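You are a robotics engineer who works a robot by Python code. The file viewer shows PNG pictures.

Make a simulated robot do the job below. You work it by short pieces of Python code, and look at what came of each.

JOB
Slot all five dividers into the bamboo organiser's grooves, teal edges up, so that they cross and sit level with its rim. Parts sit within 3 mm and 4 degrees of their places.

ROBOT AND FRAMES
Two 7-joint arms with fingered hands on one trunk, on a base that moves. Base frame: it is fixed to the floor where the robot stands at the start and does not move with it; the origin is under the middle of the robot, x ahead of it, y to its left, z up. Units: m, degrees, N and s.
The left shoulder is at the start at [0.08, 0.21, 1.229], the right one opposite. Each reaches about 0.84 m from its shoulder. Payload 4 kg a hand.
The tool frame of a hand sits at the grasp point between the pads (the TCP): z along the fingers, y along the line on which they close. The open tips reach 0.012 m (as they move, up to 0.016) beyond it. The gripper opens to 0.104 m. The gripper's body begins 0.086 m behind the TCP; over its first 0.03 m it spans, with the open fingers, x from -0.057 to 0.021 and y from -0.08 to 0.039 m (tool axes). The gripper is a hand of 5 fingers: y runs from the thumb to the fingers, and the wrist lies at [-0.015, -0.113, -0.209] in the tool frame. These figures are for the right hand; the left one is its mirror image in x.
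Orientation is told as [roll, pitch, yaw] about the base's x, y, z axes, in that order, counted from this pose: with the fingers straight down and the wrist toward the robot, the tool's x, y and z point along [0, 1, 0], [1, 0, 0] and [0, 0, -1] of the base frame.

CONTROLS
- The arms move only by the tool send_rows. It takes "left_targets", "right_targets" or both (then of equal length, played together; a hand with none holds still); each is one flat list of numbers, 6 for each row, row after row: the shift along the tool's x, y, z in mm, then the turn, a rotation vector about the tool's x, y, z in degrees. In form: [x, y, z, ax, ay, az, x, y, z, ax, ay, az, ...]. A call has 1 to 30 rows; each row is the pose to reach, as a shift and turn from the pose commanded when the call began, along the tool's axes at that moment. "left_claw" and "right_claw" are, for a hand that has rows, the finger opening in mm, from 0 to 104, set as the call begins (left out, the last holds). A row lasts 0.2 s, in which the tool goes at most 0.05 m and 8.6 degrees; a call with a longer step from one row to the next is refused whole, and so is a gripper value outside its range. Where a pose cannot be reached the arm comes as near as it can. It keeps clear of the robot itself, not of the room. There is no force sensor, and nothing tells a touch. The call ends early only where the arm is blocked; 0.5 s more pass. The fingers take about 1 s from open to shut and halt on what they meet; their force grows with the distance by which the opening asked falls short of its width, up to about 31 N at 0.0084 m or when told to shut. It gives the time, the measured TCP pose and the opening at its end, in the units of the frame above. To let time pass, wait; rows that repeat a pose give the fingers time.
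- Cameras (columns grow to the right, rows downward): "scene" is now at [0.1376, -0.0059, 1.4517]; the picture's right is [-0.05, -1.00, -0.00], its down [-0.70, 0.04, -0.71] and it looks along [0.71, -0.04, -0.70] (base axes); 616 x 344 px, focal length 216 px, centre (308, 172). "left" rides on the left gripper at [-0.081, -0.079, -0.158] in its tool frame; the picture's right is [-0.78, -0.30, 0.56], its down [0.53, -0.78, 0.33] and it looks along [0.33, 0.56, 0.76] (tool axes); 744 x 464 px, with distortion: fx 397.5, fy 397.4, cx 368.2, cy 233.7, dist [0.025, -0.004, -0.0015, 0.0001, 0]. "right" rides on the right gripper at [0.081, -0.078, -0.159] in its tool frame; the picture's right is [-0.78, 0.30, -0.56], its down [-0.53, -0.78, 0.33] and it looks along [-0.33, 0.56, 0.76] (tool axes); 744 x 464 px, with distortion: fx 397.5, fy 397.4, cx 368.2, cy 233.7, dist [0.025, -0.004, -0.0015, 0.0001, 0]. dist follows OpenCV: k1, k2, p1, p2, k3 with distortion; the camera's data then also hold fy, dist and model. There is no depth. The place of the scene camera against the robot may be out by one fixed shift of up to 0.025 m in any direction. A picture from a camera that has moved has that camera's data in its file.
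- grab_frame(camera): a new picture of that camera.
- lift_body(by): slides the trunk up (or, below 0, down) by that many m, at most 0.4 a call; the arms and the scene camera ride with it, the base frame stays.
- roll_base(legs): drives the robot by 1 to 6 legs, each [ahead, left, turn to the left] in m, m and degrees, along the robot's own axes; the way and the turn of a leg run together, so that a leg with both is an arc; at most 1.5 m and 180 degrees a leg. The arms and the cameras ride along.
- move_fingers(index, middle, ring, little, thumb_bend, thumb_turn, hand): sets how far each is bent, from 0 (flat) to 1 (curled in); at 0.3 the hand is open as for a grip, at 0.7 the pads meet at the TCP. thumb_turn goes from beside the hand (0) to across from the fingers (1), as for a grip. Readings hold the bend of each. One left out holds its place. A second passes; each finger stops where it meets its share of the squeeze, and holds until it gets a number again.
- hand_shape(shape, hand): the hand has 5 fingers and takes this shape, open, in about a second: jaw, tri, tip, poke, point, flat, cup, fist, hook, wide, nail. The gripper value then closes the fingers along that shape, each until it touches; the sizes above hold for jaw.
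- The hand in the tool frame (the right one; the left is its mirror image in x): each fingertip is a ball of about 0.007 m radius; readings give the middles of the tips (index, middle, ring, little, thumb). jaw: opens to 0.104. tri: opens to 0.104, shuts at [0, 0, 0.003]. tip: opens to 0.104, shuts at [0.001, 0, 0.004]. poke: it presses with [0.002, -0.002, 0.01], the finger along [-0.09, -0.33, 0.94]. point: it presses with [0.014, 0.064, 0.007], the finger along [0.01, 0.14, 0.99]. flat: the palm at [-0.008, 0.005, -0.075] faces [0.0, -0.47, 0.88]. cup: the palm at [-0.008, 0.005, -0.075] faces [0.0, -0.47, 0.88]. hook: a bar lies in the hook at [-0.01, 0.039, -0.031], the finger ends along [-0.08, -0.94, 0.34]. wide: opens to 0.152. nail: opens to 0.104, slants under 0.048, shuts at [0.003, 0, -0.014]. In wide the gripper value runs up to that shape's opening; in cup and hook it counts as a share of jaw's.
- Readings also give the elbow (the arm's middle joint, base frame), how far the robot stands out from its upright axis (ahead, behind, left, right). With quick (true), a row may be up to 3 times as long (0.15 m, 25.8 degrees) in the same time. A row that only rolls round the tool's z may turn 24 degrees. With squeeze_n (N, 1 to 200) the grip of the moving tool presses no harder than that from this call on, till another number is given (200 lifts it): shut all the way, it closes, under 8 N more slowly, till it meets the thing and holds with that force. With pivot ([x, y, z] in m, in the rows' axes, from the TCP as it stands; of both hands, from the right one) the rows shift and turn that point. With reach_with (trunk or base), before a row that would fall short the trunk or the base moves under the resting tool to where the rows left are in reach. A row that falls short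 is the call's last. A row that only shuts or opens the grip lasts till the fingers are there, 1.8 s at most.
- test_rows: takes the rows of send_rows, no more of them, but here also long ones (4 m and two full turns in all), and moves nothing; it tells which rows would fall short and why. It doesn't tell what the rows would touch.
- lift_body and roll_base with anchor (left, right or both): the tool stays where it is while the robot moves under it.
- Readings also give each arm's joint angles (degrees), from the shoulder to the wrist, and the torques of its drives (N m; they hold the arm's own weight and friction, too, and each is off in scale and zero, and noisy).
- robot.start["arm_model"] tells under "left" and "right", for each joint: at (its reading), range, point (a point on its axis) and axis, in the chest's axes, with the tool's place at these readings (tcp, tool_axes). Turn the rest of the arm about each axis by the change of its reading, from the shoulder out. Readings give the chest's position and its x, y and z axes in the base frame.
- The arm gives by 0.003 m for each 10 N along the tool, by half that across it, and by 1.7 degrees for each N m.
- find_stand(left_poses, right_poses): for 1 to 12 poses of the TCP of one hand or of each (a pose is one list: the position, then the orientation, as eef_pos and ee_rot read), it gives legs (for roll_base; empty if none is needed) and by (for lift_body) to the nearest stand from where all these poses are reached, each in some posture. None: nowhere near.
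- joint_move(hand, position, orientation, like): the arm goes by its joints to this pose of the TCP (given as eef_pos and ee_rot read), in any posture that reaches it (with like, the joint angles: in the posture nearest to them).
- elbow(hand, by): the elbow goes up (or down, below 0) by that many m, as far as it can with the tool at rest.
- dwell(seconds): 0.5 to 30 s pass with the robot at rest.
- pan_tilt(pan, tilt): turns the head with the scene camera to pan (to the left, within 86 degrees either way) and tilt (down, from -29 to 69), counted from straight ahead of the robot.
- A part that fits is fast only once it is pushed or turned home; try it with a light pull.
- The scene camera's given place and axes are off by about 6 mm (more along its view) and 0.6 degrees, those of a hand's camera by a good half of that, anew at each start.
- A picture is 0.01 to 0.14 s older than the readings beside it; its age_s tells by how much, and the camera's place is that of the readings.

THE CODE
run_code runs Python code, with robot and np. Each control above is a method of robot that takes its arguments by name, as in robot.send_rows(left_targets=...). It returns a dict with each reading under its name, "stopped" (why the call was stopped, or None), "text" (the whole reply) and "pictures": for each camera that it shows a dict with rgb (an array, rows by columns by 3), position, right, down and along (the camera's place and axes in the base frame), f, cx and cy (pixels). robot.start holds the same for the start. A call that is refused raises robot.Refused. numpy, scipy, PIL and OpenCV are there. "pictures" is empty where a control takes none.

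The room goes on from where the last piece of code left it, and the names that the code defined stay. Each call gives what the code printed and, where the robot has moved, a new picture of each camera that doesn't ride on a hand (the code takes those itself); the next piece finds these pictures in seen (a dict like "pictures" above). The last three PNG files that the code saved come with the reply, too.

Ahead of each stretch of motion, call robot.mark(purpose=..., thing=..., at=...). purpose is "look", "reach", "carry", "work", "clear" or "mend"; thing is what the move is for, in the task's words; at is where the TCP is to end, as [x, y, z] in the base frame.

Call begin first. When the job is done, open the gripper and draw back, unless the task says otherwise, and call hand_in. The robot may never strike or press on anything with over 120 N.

Request:
begin()

```text
The code runs in /workdir/runs/start0.
time_s: 0.0
left_eef_pos: [0.484, 0.1734, 1.0387]
left_ee_rot: [0.0, 0.1, 0.0]
left_finger_gap: 0.1037
left_shape: jaw
left_bend: [0.3, 0.3, 0.3, 0.3, 0.3, 0.97]
left_fingertips: [[-0.0057, 0.0584, 0.0029], [0.0118, 0.0585, 0.0041], [0.0283, 0.0596, -0.0005], [0.0433, 0.0572, -0.019], [0.0004, -0.0587, 0.0017]]
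left_joint angles: [-3.7, 36.6, -0.6, 114.8, -2.5, -114.4, 2.5]
left_joint torques: [0.57, 8.68, 0.16, 4.54, 0.05, 0.83, -0.03]
left_elbow: [0.2427, 0.2025, 0.9777]
right_eef_pos: [0.5291, -0.231, 1.0505]
right_ee_rot: [0.0, 0.1, 0.0]
right_finger_gap: 0.1036
right_shape: jaw
right_bend: [0.3, 0.3, 0.3, 0.3, 0.3, 0.97]
right_fingertips: [[0.0056, 0.0576, 0.0027], [-0.0108, 0.0591, 0.0032], [-0.0285, 0.0586, 0.0002], [-0.0432, 0.0567, -0.0192], [-0.0005, -0.0593, 0.0021]]
right_joint angles: [10.9, 43.3, -6.0, 104.6, 7.8, -110.4, 0.0]
right_joint torques: [0.38, 16.93, 0.54, 2.29, -0.05, 0.97, 0.0]
right_elbow: [0.2693, -0.249, 0.9947]
trunk travel left (down, up): [-0.604, 0.236]
robot x, y, heading: [-0.0007, 0.0007, 0.0]
stands out: [0.605, 0.27, 0.278, 0.298]
chest position: [0.0034, 0.0006, 1.2292]
chest axes: [[1.0, 0.0, -0.0027], [0.0, 1.0, 0.0002], [0.0027, -0.0002, 1.0]]
head pan, tilt: [-3.1, 44.4]
at 0 s; pictures: scene
```

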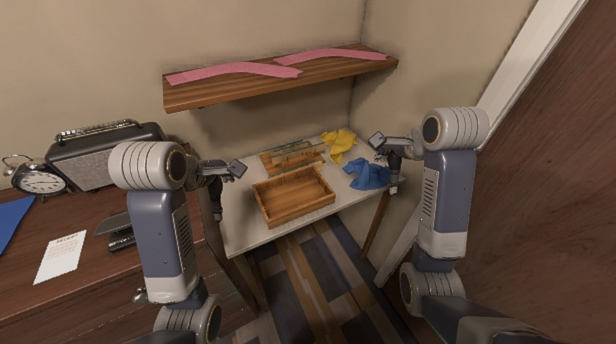

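```python
from PIL import Image
import cv2, json
print(robot.start.keys())
print(robot.start['arm_model'])
def save(p,name,scale=1,crop=None):
    im=Image.fromarray(p['rgb'])
    if crop: im=im.crop(crop)
    if scale!=1: im=im.resize((int(im.width*scale),int(im.height*scale)),Image.BICUBIC)
    im.save(name)
P={}
for c in ['scene','left','right']:
    r=robot.grab_frame(camera=c)
    P[c]=r['pictures'][c]
    print(c,{k:v for k,v in P[c].items() if k!='rgb'})
save(P['scene'],'s.png',6,(200,110,420,270))
save(P['left'],'l.png',1.5)
save(P['right'],'r.png',1.5)
```

```text
dict_keys(['stopped', 'text', 'time_s', 'left_eef_pos', 'left_ee_rot', 'left_finger_gap', 'left_shape', 'left_bend', 'left_fingertips', 'left_joint angles', 'left_joint torques', 'left_elbow', 'right_eef_pos', 'right_ee_rot', 'right_finger_gap', 'right_shape', 'right_bend', 'right_fingertips', 'right_joint angles', 'right_joint torques', 'right_elbow', 'trunk travel left (down, up)', 'robot x, y, heading', 'stands out', 'chest position', 'chest axes', 'head pan, tilt', 'pictures', 'arm_model'])
{'left': {'at': [-3.73, 36.64, -0.55, 114.76, -2.47, -114.36, 2.51], 'range': [[-107.0, 107.0], [-66.0, 124.0], [-147.0, 147.0], [2.0, 147.0], [-164.0, 164.0], [-115.0, 115.0], [-172.0, 172.0]], 'point': [[0.0765, 0.2103, 0.0703], [0.0767, 0.2103, 0.0003], [0.1305, 0.2067, -0.0718], [0.24, 0.1998, -0.252], [0.2681, 0.1972, -0.158], [0.3649, 0.1891, 0.0213], [0.4073, 0.1891, -0.0344]], 'axis': [[-0.0027, 0.0002, 1.0], [-0.065, -0.9979, 0.0], [-0.5976, 0.039, 0.8008], [-0.0728, -0.9973, -0.0058], [-0.4748, 0.0397, -0.8792], [-0.035, -0.999, -0.0263], [-0.6053, 0.0003, 0.796]], 'slides': [False, False, False, False, False, False, False], 'tcp': [0.4793, 0.174, -0.1874], 'tool_axes': [[0.0001, 1.0, -0.0003], [1.0,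 -0.0001, 0.0044], [0.0044, -0.0003, -1.0]]}, 'right': {'at': [10.94, 43.33, -6.05, 104.55, 7.76, -110.39, 0.03], 'range': [[-107.0, 107.0], [-66.0, 124.0], [-147.0, 147.0], [2.0, 147.0], [-164.0, 164.0], [-115.0, 115.0], [-172.0, 172.0]], 'point': [[0.0765, -0.2097, 0.0703], [0.0767, -0.2097, 0.0003], [0.1375, -0.2215, -0.065], [0.2648, -0.2482, -0.231], [0.2995, -0.2455, -0.1393], [0.4087, -0.2455, 0.033], [0.4511, -0.2455, -0.0227]], 'axis': [[0.0027, -0.0002, -1.0], [-0.1899, -0.9818, -0.0003], [0.6756, -0.1304, -0.7256], [-0.1138, -0.9909, 0.0722], [0.5353, 0.0001, 0.8447], [0.0003, -1.0, -0.0001], [0.6053, 0.0002, -0.796]], 'slides': [False, False, False, False, False, False, False], 'tcp': [0.5231, -0.2304, -0.1757], 'tool_axes': [[0.0001, 1.0, 0.0003], [1.0, -0.0001, 0.0043], [0.0043, 0.0003, -1.0]]}}
scene {'position': array([ 0.1376, -0.0059,  1.4517]), 'right': array([-5.380e-02, -9.985e-01, -1.000e-04]), 'down': array([-0.7   ,  0.0378, -0.7131]), 'along': array([ 0.7121, -0.0383, -0.701 ]), 'f': 215.5, 'cx': 308.0, 'cy': 172.0, 'age_s': 0.047}
left {'position': array([0.4078, 0.0918, 1.1975]), 'right': array([-0.298 , -0.7745, -0.5579]), 'down': array([-0.7763,  0.5368, -0.3305]), 'along': array([ 0.5555,  0.3346, -0.7612]), 'f': 397.5, 'cx': 368.2, 'cy': 233.7, 'fy': 397.4, 'dist': array([ 0.025 , -0.004 , -0.0015,  0.0001,  0.    ]), 'model': 'radial', 'age_s': 0.019}
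right {'position': array([ 0.451 , -0.1493,  1.2091]), 'right': array([ 0.2972, -0.7754,  0.5572]), 'down': array([-0.777 , -0.5356, -0.3308]), 'along': array([ 0.5549, -0.3347, -0.7616]), 'f': 397.5, 'cx': 368.2, 'cy': 233.7, 'fy': 397.4, 'dist': array([ 0.025 , -0.004 , -0.0015,  0.0001,  0.    ]), 'model': 'radial', 'age_s': 0.048}
at 0 s; pictures: s.png, l.png, r.png
```

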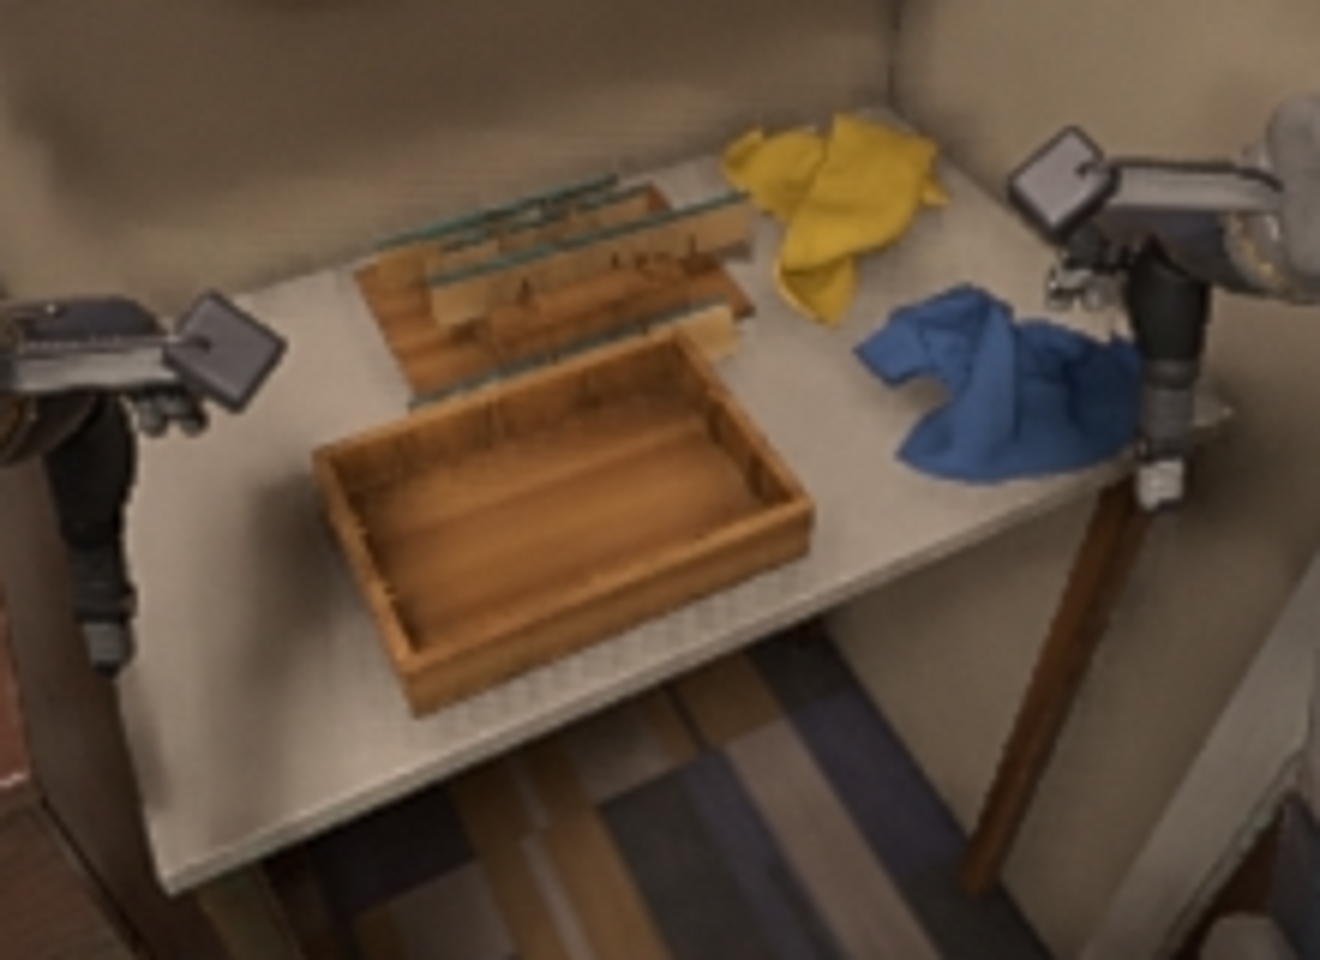

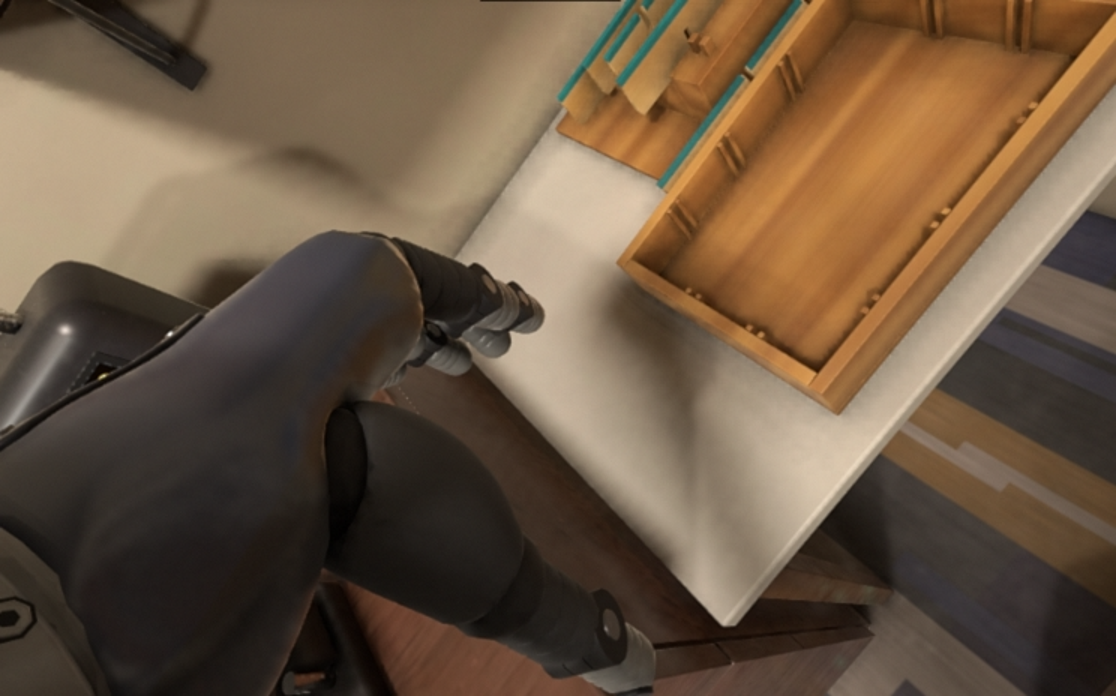

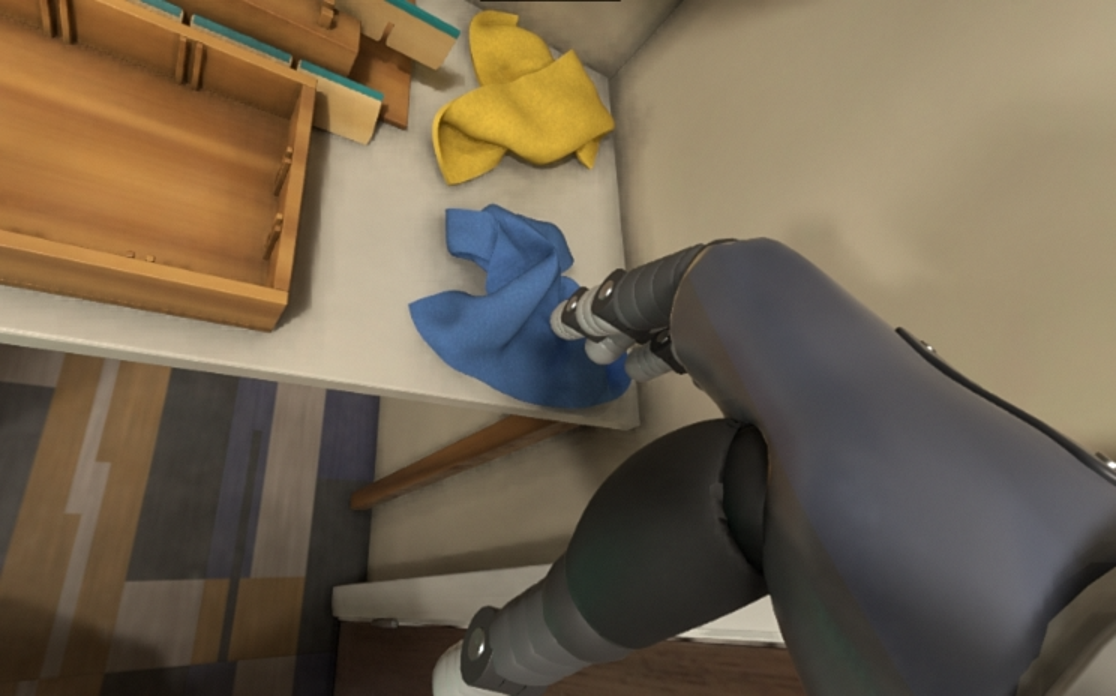

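```python
import pickle
from PIL import ImageDraw
def zoom(p,name,crop,scale,grid=20,pts=None):
    im=Image.fromarray(p['rgb']).crop(crop)
    im=im.resize((int(im.width*scale),int(im.height*scale)),Image.BICUBIC)
    d=ImageDraw.Draw(im)
    if grid:
        for x in range((crop[0]//grid+1)*grid,crop[2],grid):
            X=(x-crop[0]+0.5)*scale; d.line([X,0,X,8],fill=(255,255,0)); d.text((X+2,8),str(x),fill=(255,255,0))
        for y in range((crop[1]//grid+1)*grid,crop[3],grid):
            Y=(y-crop[1]+0.5)*scale; d.line([0,Y,8,Y],fill=(255,255,0)); d.text((10,Y-4),str(y),fill=(255,255,0))
    if pts is not None:
        for q in pts:
            X=(q[0]-crop[0]+0.5)*scale;Y=(q[1]-crop[1]+0.5)*scale
            d.ellipse([X-2,Y-2,X+2,Y+2],outline=(255,0,0))
    im.save(name)
def K_(p): return np.array([[p['f'],0,p['cx']],[0,p.get('fy',p['f']),p['cy']],[0,0,1.]])
def Rc(p):
    M=np.array([p['right'],p['down'],p['along']]).T
    u,s,vt=np.linalg.svd(M); return u@vt
def ray(p,u,v):
    if 'dist' in p:
        x,y=cv2.undistortPoints(np.array([[[u,v]]],float),K_(p),np.array(p['dist'],float))[0,0]
    else: x,y=(u-p['cx'])/p['f'],(v-p['cy'])/p['f']
    d=Rc(p)@np.array([x,y,1.]); return np.array(p['position'],float),d/np.linalg.norm(d)
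def onz(p,u,v,z):
    o,d=ray(p,u,v); return o+d*(z-o[2])/d[2]
def proj(p,X):
    X=np.atleast_2d(np.array(X,float)); c=(X-p['position'])@Rc(p)
    uv,_=cv2.projectPoints(c,np.zeros(3),np.zeros(3),K_(p),np.array(p.get('dist',np.zeros(5)),float))
    return uv[:,0]
def tri(*obs):
    A=np.zeros((3,3));b=np.zeros(3);rs=[]
    for p,u,v in obs:
        o,d=ray(p,u,v);M=np.eye(3)-np.outer(d,d);A+=M;b+=M@o;rs.append((o,M))
    X=np.linalg.solve(A,b); return X,[round(float(np.linalg.norm(M@(X-o))*1000),1) for o,M in rs]
P0=dict(P)
zoom(P['left'],'l.png',(360,0,744,290),4)
zoom(P['right'],'r.png',(0,0,340,240),4)
zoom(P['scene'],'s.png',(130,20,430,280),5)
```

```text
at 0 s; pictures: l.png, r.png, s.png
```

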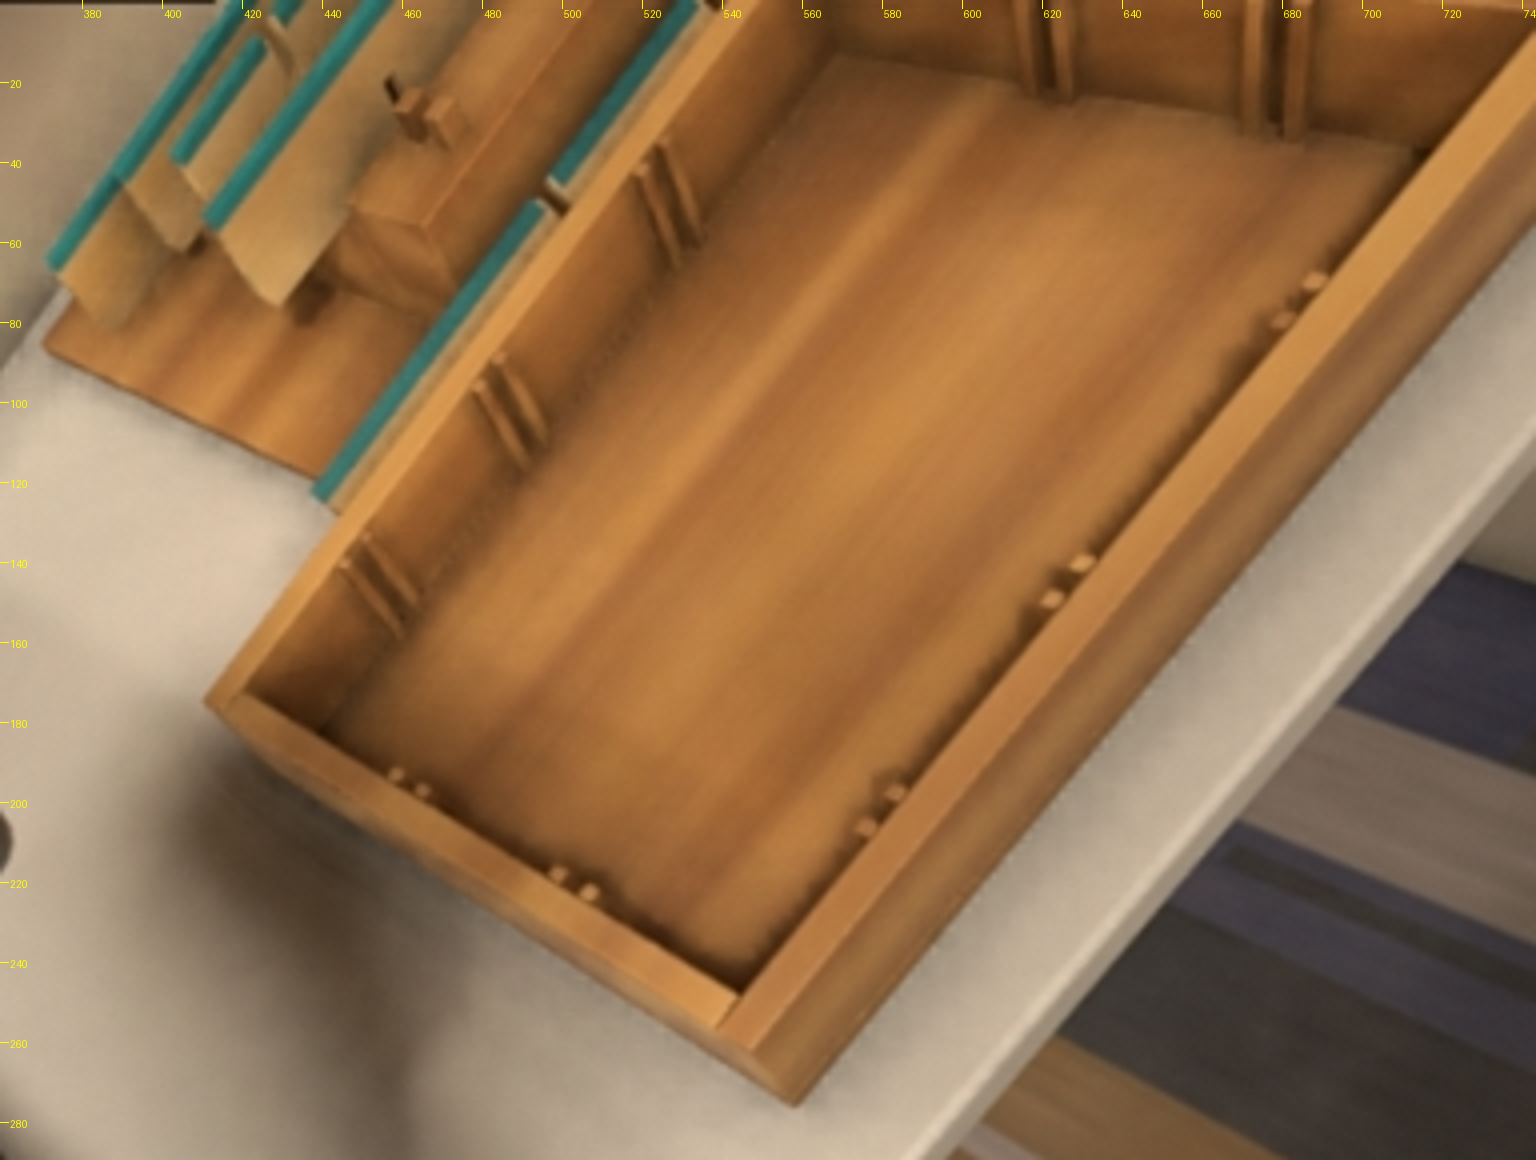

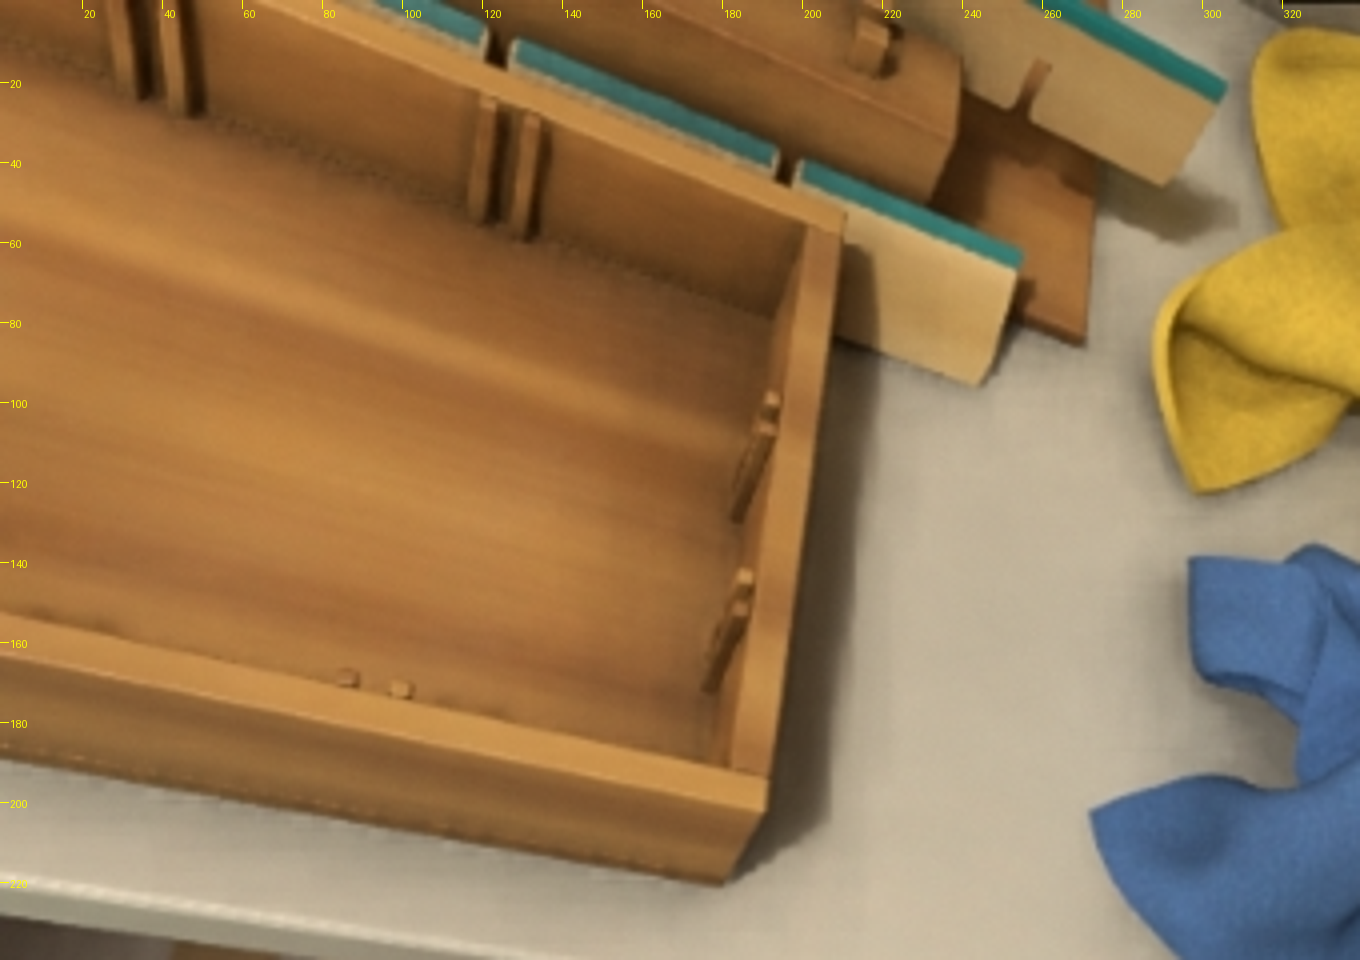

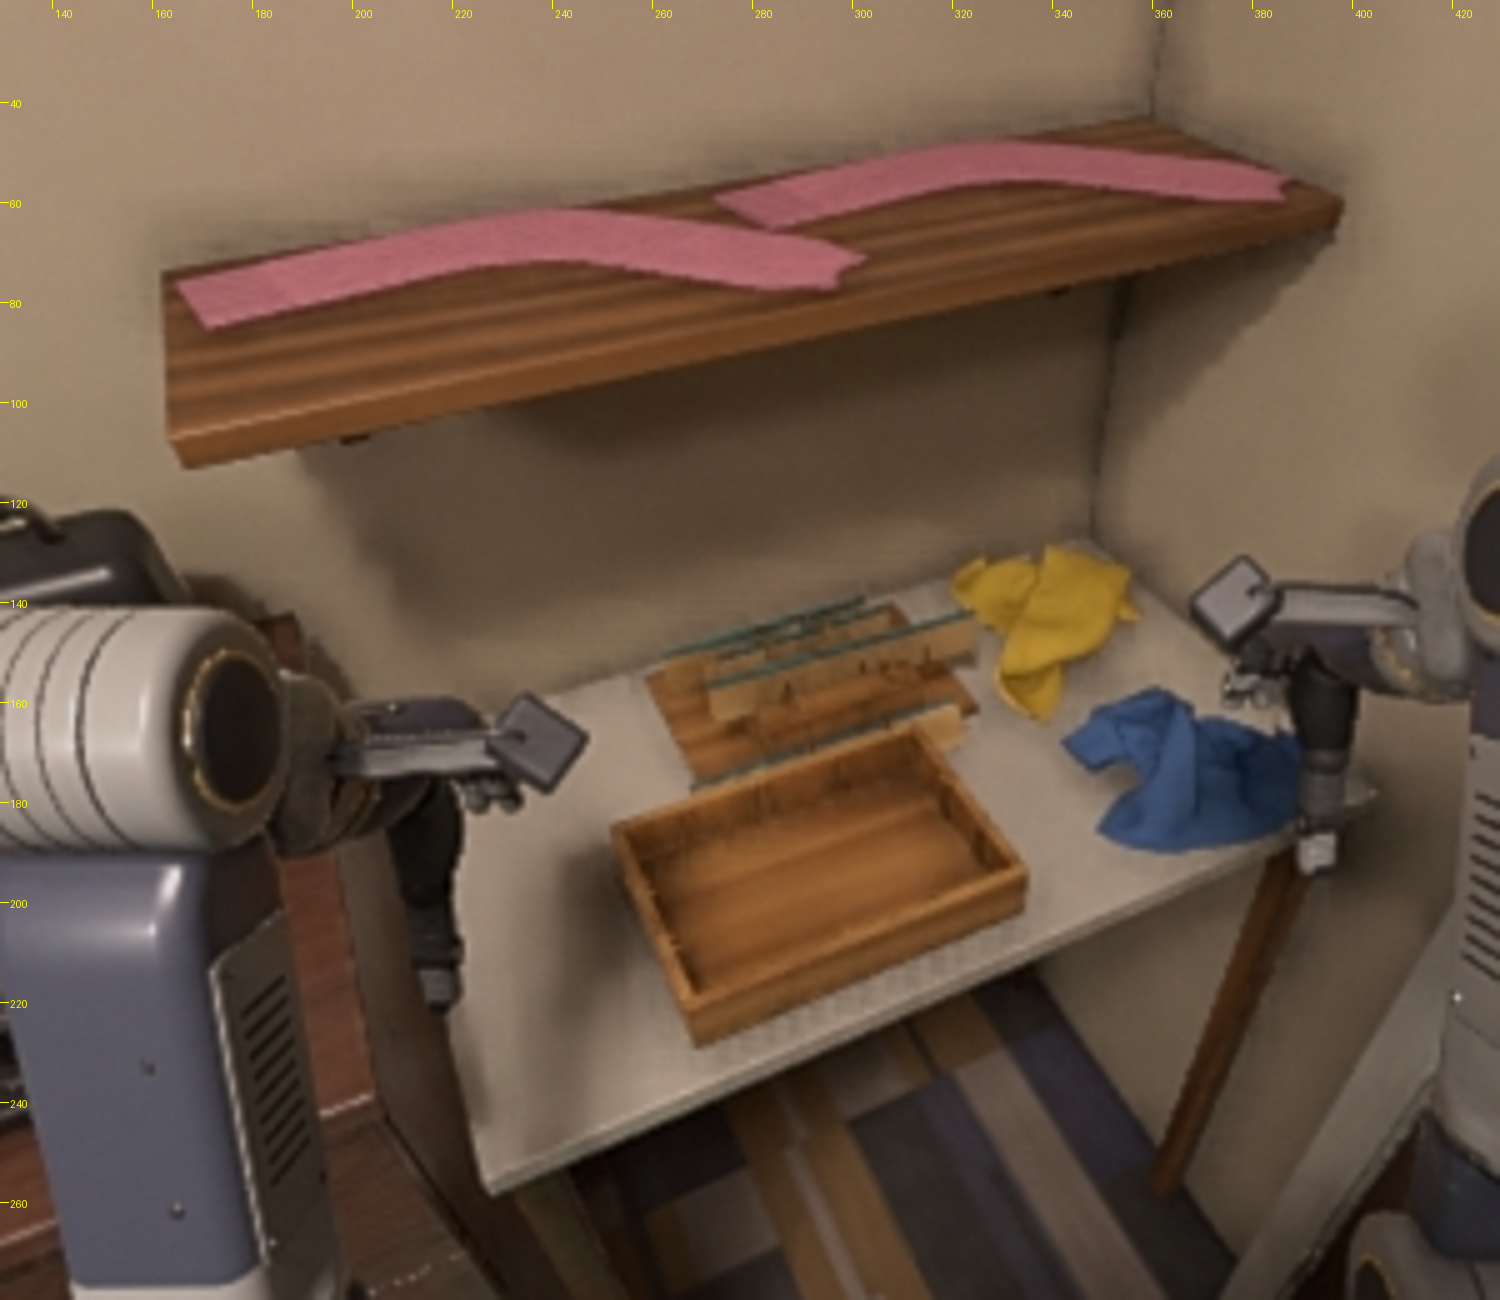

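```python
L,R,S=P0['left'],P0['right'],P0['scene']
np.set_printoptions(precision=4,suppress=True,linewidth=160)
print('near rib a',tri((L,680,79.5),(R,86.3,168.5)))
print('near rib b',tri((L,688.3,69.3),(R,99.3,171.3)))
print('far rib a',tri((L,519.5,42),(R,121.5,24.5)))
print('far rib b',tri((L,524.5,35.5),(R,132,28.5)))
print('far rib a bottom',tri((L,529,66),(R,119.5,55)))
print('corner NL',tri((L,546,260),(S,268.5,221.5)))
print('corner NL bottom',tri((L,558,276),(S,269.5,228.5)))
print('corner FL',tri((L,410.5,174.5),(S,251.7,185)))
print('corner NR',tri((R,191,201.5),(S,334.8,193.7)))
print('corner NR b',tri((R,180,220),(S,334,202)))
print('corner FR',tri((R,211,53),(S,313.5,164.5)))
print('table NL',tri((L,484,415),(S,227.5,256)))
print('table NR',tri((R,425,284),(S,404.5,177.5)))
print('table FR',tri((R,405,53),(S,346,127)))
print('rack FL',tri((L,370,86),(S,258.5,155)))
print('rack NR',tri((R,270.5,84),(S,325,161)))
print('long1 L',tri((L,438,123),(S,268,176.5)))
print('long1 R',tri((R,255,62),(S,321,160.5)))
print('long2 L',tri((L,411.5,54),(S,271,156.5)))
print('long2 R',tri((R,306,20),(S,324,142)))
print('short far L',tri((L,371.5,65),(S,262,150.5)))
```

```text
near rib a (array([ 0.6021, -0.0554,  0.8612]), [1.5, 1.5])
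near rib b (array([ 0.605 , -0.0634,  0.8624]), [1.5, 1.5])
far rib a (array([0.7384, 0.0048, 0.8654]), [1.0, 1.0])
far rib b (array([ 0.7422, -0.0025,  0.8648]), [0.7, 0.7])
far rib a bottom (array([0.7396, 0.0038, 0.8253]), [1.8, 1.8])
corner NL (array([0.5366, 0.1018, 0.838 ]), [1.4, 1.4])
corner NL bottom (array([0.5292, 0.1018, 0.8068]), [1.4, 1.4])
corner FL (array([0.6741, 0.167 , 0.872 ]), [3.8, 3.8])
corner NR (array([ 0.6274, -0.1294,  0.8542]), [1.3, 1.3])
corner NR b (array([ 0.6259, -0.1296,  0.8086]), [0.5, 0.5])
corner FR (array([ 0.7775, -0.0624,  0.8639]), [0.6, 0.6])
table NL (array([0.4533, 0.2322, 0.7786]), [2.1, 2.1])
table NR (array([ 0.7109, -0.4185,  0.8342]), [2.8, 2.8])
table FR (array([ 1.1773, -0.2777,  0.7738]), [1.4, 1.4])
rack FL (array([0.8188, 0.1576, 0.8862]), [2.0, 2.0])
rack NR (array([ 0.848 , -0.1204,  0.8142]), [2.0, 2.0])
long1 L (array([0.7088, 0.1131, 0.8749]), [0.9, 0.9])
long1 R (array([ 0.8205, -0.0972,  0.8482]), [2.5, 2.5])
long2 L (array([0.7426, 0.096 , 0.9406]), [1.4, 1.4])
long2 R (array([ 0.889 , -0.1157,  0.8903]), [0.1, 0.1])
short far L (array([0.8272, 0.1416, 0.9016]), [2.5, 2.5])
at 0 s; pictures: none, as the robot has not moved
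```

```python
zr=0.868
for n,(p,u,v) in dict(NL=(L,546,260.5),FL=(L,410.5,174.5),NR=(R,191,201.5),FR=(R,211,53),iNL=(L,544.5,248),iFL=(L,420.5,172.5),iNR=(R,182,190),iFR=(R,201,54)).items(): print(n,onz(p,u,v,zr))
psi=np.radians(23.5)
def T(X): 
    X=np.array(X);return np.array([X[0]*np.cos(psi)+X[1]*np.sin(psi),-X[0]*np.sin(psi)+X[1]*np.cos(psi),X[2]])
for n,(p,u,v) in dict(NL=(L,546,260.5),FL=(L,410.5,174.5),NR=(R,191,201.5),FR=(R,211,53)).items(): print(n,T(onz(p,u,v,zr)))
for n,(p,u,v) in dict(NL=(S,268.5,221.5),FL=(S,251.7,185),NR=(S,334.8,193.7),FR=(S,313.5,164.5)).items(): print('S',n,T(onz(p,u,v,zr)))
zt=0.812
for n,(p,u,v) in dict(tNL=(L,484,415),tNR=(R,425,284),tFR=(R,405,53),tF=(L,305,170),tF2=(L,370,80),sNL=(S,227.5,256),sNR=(S,404.5,177.5),sFR=(S,346,127),sF=(S,245,156.5),rackFL=(L,370,86),rackNR=(R,270.5,84),rackFR=(S,308.5,140),rackFLs=(S,258.5,155)).items(): print(n,T(onz(p,u,v,zt)))
def onb(p,u,v,b):
    o,d=ray(p,u,v);o=T(o);d=T(d);return o+d*(b-o[0])/d[0]
for b in (0.93,0.95,0.97):
    q=onb(S,161.5,73.5,b);q2=onb(S,360,42.5,b)
    print(b,q,q2,T(onz(S,163,107,q[2])),T(onz(S,398,59.5,q2[2])))
```

```text
NL [0.5261 0.1001 0.868 ]
FL [0.6809 0.1655 0.868 ]
NR [ 0.6196 -0.1311  0.868 ]
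FR [ 0.7744 -0.0631  0.868 ]
iNL [0.5358 0.0957 0.868 ]
iFL [0.6751 0.155  0.868 ]
iNR [ 0.6245 -0.1199  0.868 ]
iFR [ 0.765  -0.0575  0.868 ]
NL [ 0.5224 -0.118   0.868 ]
FL [ 0.6904 -0.1198  0.868 ]
NR [ 0.5159 -0.3673  0.868 ]
FR [ 0.685  -0.3667  0.868 ]
S NL [ 0.5125 -0.1164  0.868 ]
S FL [ 0.6862 -0.1125  0.868 ]
S NR [ 0.5158 -0.3614  0.868 ]
S FR [ 0.6833 -0.3648  0.868 ]
tNL [0.4997 0.0215 0.812 ]
tNR [ 0.4928 -0.6841  0.812 ]
tFR [ 0.9133 -0.6866  0.812 ]
tF [ 0.9174 -0.0467  0.812 ]
tF2 [ 0.9143 -0.2151  0.812 ]
sNL [0.4901 0.0294 0.812 ]
sNR [ 0.4986 -0.6931  0.812 ]
sFR [ 0.923  -0.6886  0.812 ]
sF [ 0.925  -0.1393  0.812 ]
rackFL [ 0.906  -0.2069  0.812 ]
rackNR [ 0.7291 -0.4489  0.812 ]
rackFR [ 0.9083 -0.4556  0.812 ]
rackFLs [ 0.9077 -0.1976  0.812 ]
0.93 [0.93   0.0352 1.2056] [ 0.93   -0.7036  1.2093] [0.6951 0.0349 1.2056] [ 0.6974 -0.6915  1.2093]
0.95 [0.95   0.0375 1.1995] [ 0.95   -0.7196  1.2033] [0.7093 0.0373 1.1995] [ 0.7116 -0.7072  1.2033]
0.97 [0.97   0.0399 1.1934] [ 0.97   -0.7356  1.1973] [0.7235 0.0397 1.1934] [ 0.7259 -0.7228  1.1973]
at 0 s; pictures: none, as the robot has not moved
```

```python
zoom(S,'s.png',(0,100,308,344),4.5)
zoom(S,'s2.png',(308,0,616,344),3.5)
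zoom(L,'l.png',(0,0,744,464),2,grid=40)
```

```text
at 0 s; pictures: s.png, s2.png, l.png
```

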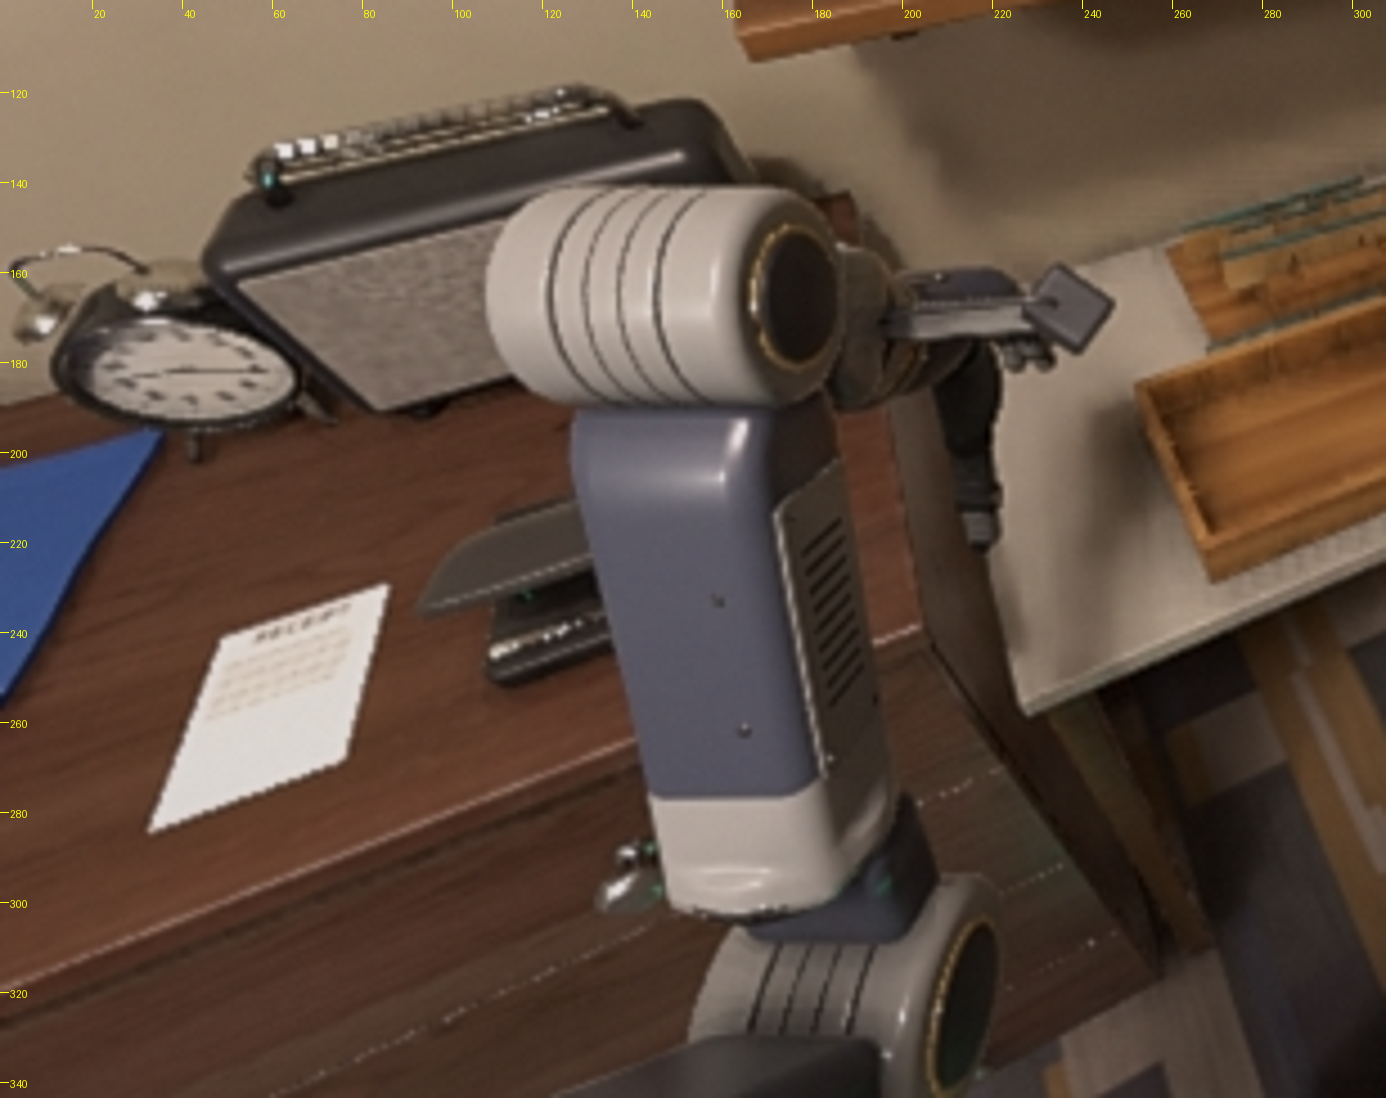

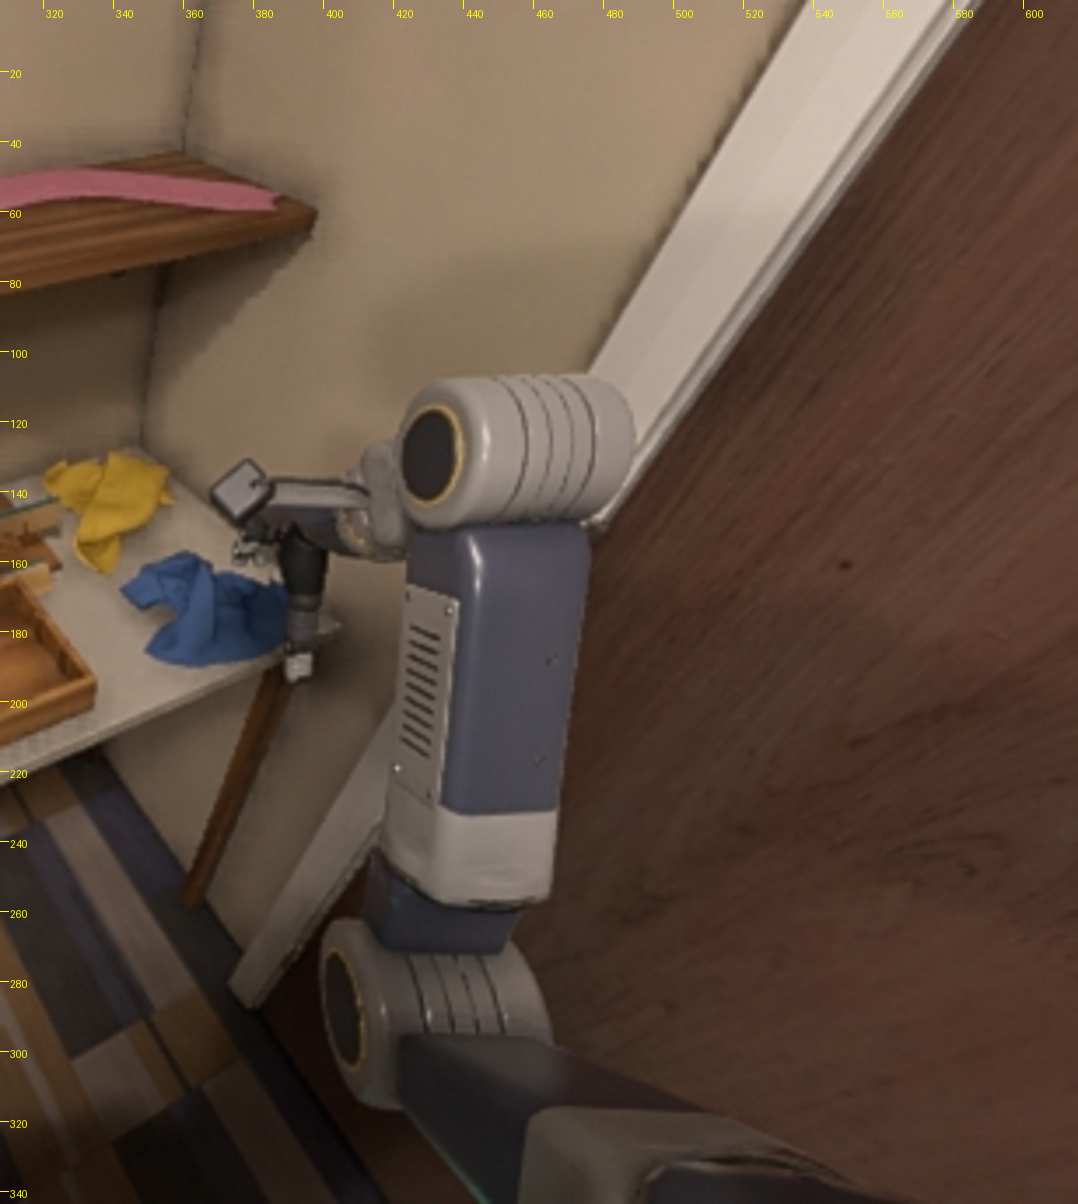

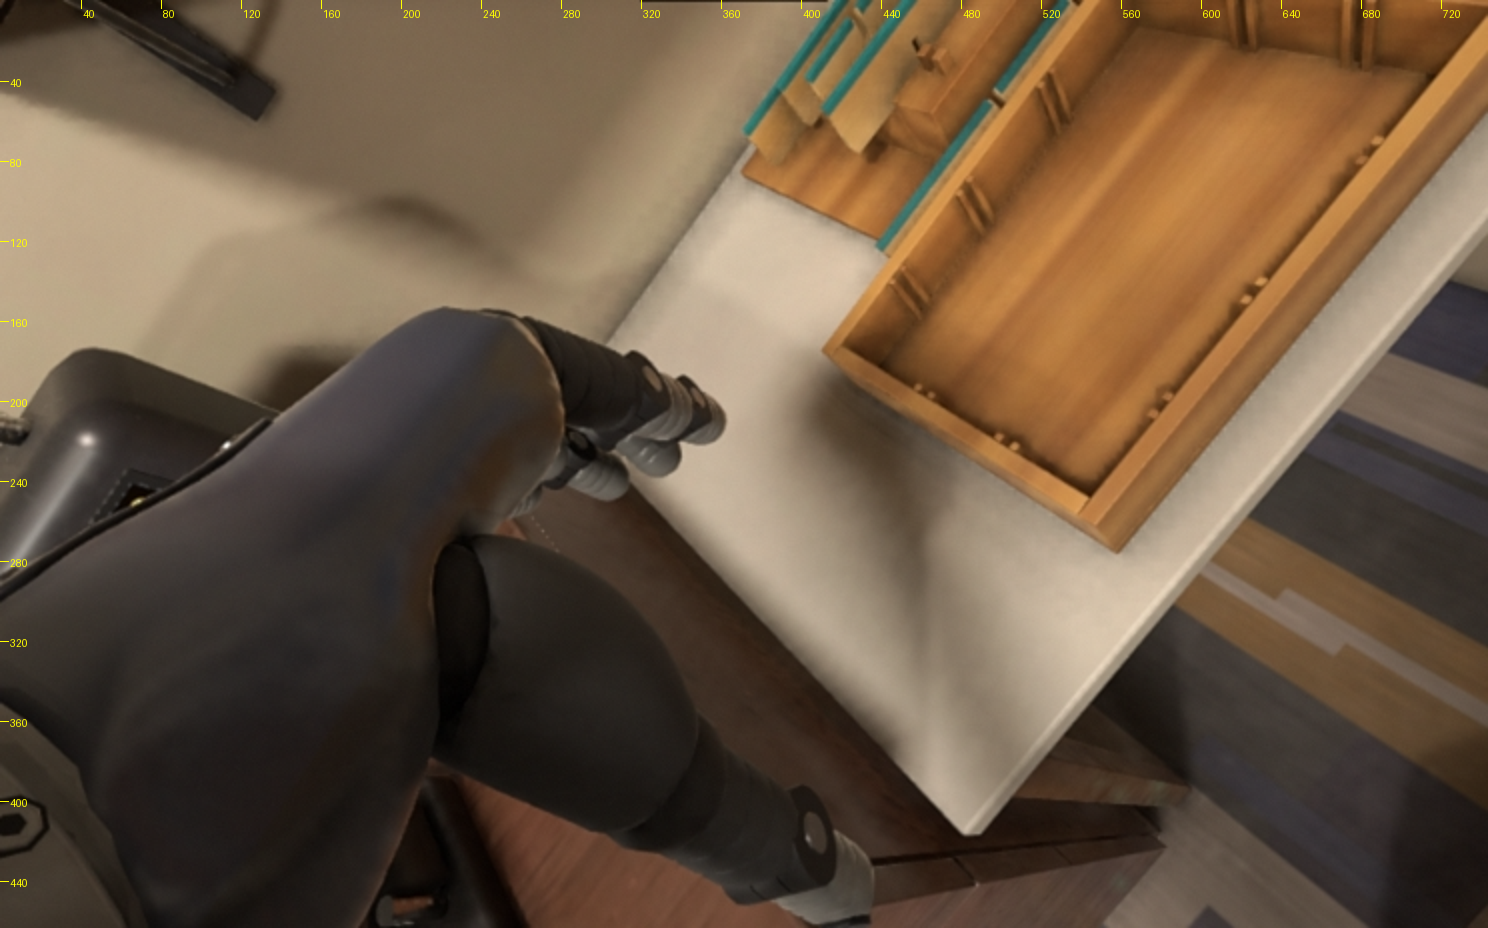

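```python
print('dresser foot',T(onz(S,257,316,0)),T(onz(L,582,422,0)))
print('table leg L foot',T(onz(S,267,311,0)),T(onz(L,594,398,0)),'leg R',T(onz(S,363,259,0)),T(onz(R,235,333,0)))
print('door frame foot',T(onz(S,374,282,0)),T(onz(S,379,287,0)),T(onz(R,222,392,0)),T(onz(R,222,411,0)))
print('wall foot',T(onz(R,246,385,0)),T(onz(S,338,215,0)))
for b in (0.5,0.52,0.54): print('dresser top corner',onb(S,204,239,b),onb(S,0,319,b))
print('dresser back',onb(S,188,142,0.92))
print('bracket end',onb(L,133,52,0.925),onb(S,200,107,0.925),onb(S,341,78,0.925))
X,e=tri((L,133,52),(S,200,107));print(T(X),e)
print('radio top',onb(S,152,122,0.88),onb(S,152,122,0.85))
# rack
for z in (0.86,0.865,0.87): print(z,'long1',T(onz(L,438,123,z)),T(onz(R,255,62.5,z)),'notches',T(onz(L,496,47.5,z)),T(onz(L,536,0,z)),T(onz(R,124,9,z)),T(onz(R,196.5,38.5,z)))
for z in (0.88,0.89,0.9): print(z,'long2',T(onz(L,411.5,54,z)),T(onz(R,306,20.5,z)))
for z in (0.86,0.865,0.87): print(z,'short',T(onz(L,403,39,z)),T(onz(L,388,43,z)),T(onz(L,371.5,65,z)), T(onz(S,302,139,z)),T(onz(S,306.5,141,z)))
zz=0.863
for n,l in dict(near=[(576,206),(583.5,197.3),(622.3,149),(630,140),(680,79.5),(688.3,69.3)],far=[(446,140),(451,133.5),(479,95.5),(484.5,88.5),(519.5,42),(524.5,35.5)],left=[(458.3,193),(465,197.3),(499,217.7),(506.5,222.3)]).items():
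    print(n,[T(onz(L,*q,zz))[:2] for q in l])
print([T(onz(R,*q,zz))[:2] for q in [(192.5,98.5),(191,106),(185.5,143),(184,151.5),(86.3,168.5),(99.3,171.3),(121.5,24.5),(132,28.5)]])
```

```text
dresser foot [0.5242 0.0658 0.    ] [0.5084 0.0668 0.    ]
table leg L foot [0.5222 0.0066 0.    ] [0.5207 0.0022 0.    ] leg R [ 0.5209 -0.6777  0.    ] [ 0.5381 -0.6645  0.    ]
door frame foot [ 0.3702 -0.6502  0.    ] [ 0.3329 -0.6592  0.    ] [ 0.3779 -0.6438  0.    ] [ 0.3299 -0.6489  0.    ]
wall foot [ 0.3944 -0.7089  0.    ] [ 0.8991 -0.716   0.    ]
dresser top corner [0.5    0.0597 0.9249] [0.5    0.459  0.9261]
dresser top corner [0.52   0.066  0.8969] [0.52   0.4866 0.8982]
dresser top corner [0.54   0.0724 0.8689] [0.54   0.5142 0.8702]
dresser back [0.92   0.0502 0.96  ]
bracket end [ 0.925  -0.0488  1.0753] [ 0.925  -0.034   1.0814] [ 0.925  -0.624   1.0809]
[ 0.9606 -0.0398  1.0659] [7.0, 7.0]
radio top [0.88   0.1142 1.086 ] [0.85   0.1073 1.1005]
0.86 long1 [ 0.7093 -0.1843  0.86  ] [ 0.7048 -0.4138  0.86  ] notches [ 0.7063 -0.2825  0.86  ] [ 0.7005 -0.3417  0.86  ] [ 0.702  -0.2886  0.86  ] [ 0.7037 -0.3524  0.86  ]
0.865 long1 [ 0.7049 -0.1827  0.865 ] [ 0.6998 -0.4124  0.865 ] notches [ 0.7019 -0.2795  0.865 ] [ 0.6962 -0.3378  0.865 ] [ 0.697 -0.289  0.865] [ 0.6987 -0.3519  0.865 ]
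0.87 long1 [ 0.7005 -0.1811  0.87  ] [ 0.6947 -0.411   0.87  ] notches [ 0.6975 -0.2764  0.87  ] [ 0.6919 -0.3339  0.87  ] [ 0.6921 -0.2894  0.87  ] [ 0.6937 -0.3514  0.87  ]
0.88 long2 [ 0.7895 -0.2381  0.88  ] [ 0.7815 -0.4651  0.88  ]
0.89 long2 [ 0.7775 -0.2331  0.89  ] [ 0.7685 -0.4606  0.89  ]
0.9 long2 [ 0.7656 -0.2281  0.9   ] [ 0.7555 -0.4561  0.9   ]
0.86 short [ 0.8444 -0.2634  0.86  ] [ 0.8655 -0.2525  0.86  ] [ 0.8675 -0.2173  0.86  ] [ 0.8699 -0.4024  0.86  ] [ 0.8467 -0.4142  0.86  ]
0.865 short [ 0.8379 -0.2606  0.865 ] [ 0.8588 -0.2499  0.865 ] [ 0.8608 -0.2153  0.865 ] [ 0.8636 -0.3995  0.865 ] [ 0.8406 -0.4112  0.865 ]
0.87 short [ 0.8315 -0.2579  0.87  ] [ 0.8521 -0.2474  0.87  ] [ 0.854  -0.2132  0.87  ] [ 0.8573 -0.3967  0.87  ] [ 0.8344 -0.4083  0.87  ]
near [array([ 0.5325, -0.1685]), array([ 0.5322, -0.1774]), array([ 0.5321, -0.2248]), array([ 0.5318, -0.2336]), array([ 0.5309, -0.2904]), array([ 0.5309, -0.2997])]
far [array([ 0.6834, -0.1706]), array([ 0.6831, -0.179 ]), array([ 0.6833, -0.2268]), array([ 0.6829, -0.2355]), array([ 0.6823, -0.2921]), array([ 0.6821, -0.2999])]
left [array([ 0.6308, -0.1295]), array([ 0.6216, -0.1292]), array([ 0.5801, -0.129 ]), array([ 0.5716, -0.1289])]
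[array([ 0.6263, -0.3567]), array([ 0.6172, -0.3564]), array([ 0.5753, -0.3566]), array([ 0.5661, -0.3565]), array([ 0.5275, -0.2908]), array([ 0.5276, -0.2992]), array([ 0.68  , -0.2898]), array([ 0.6803, -0.2981])]
at 0 s; pictures: none, as the robot has not moved
```

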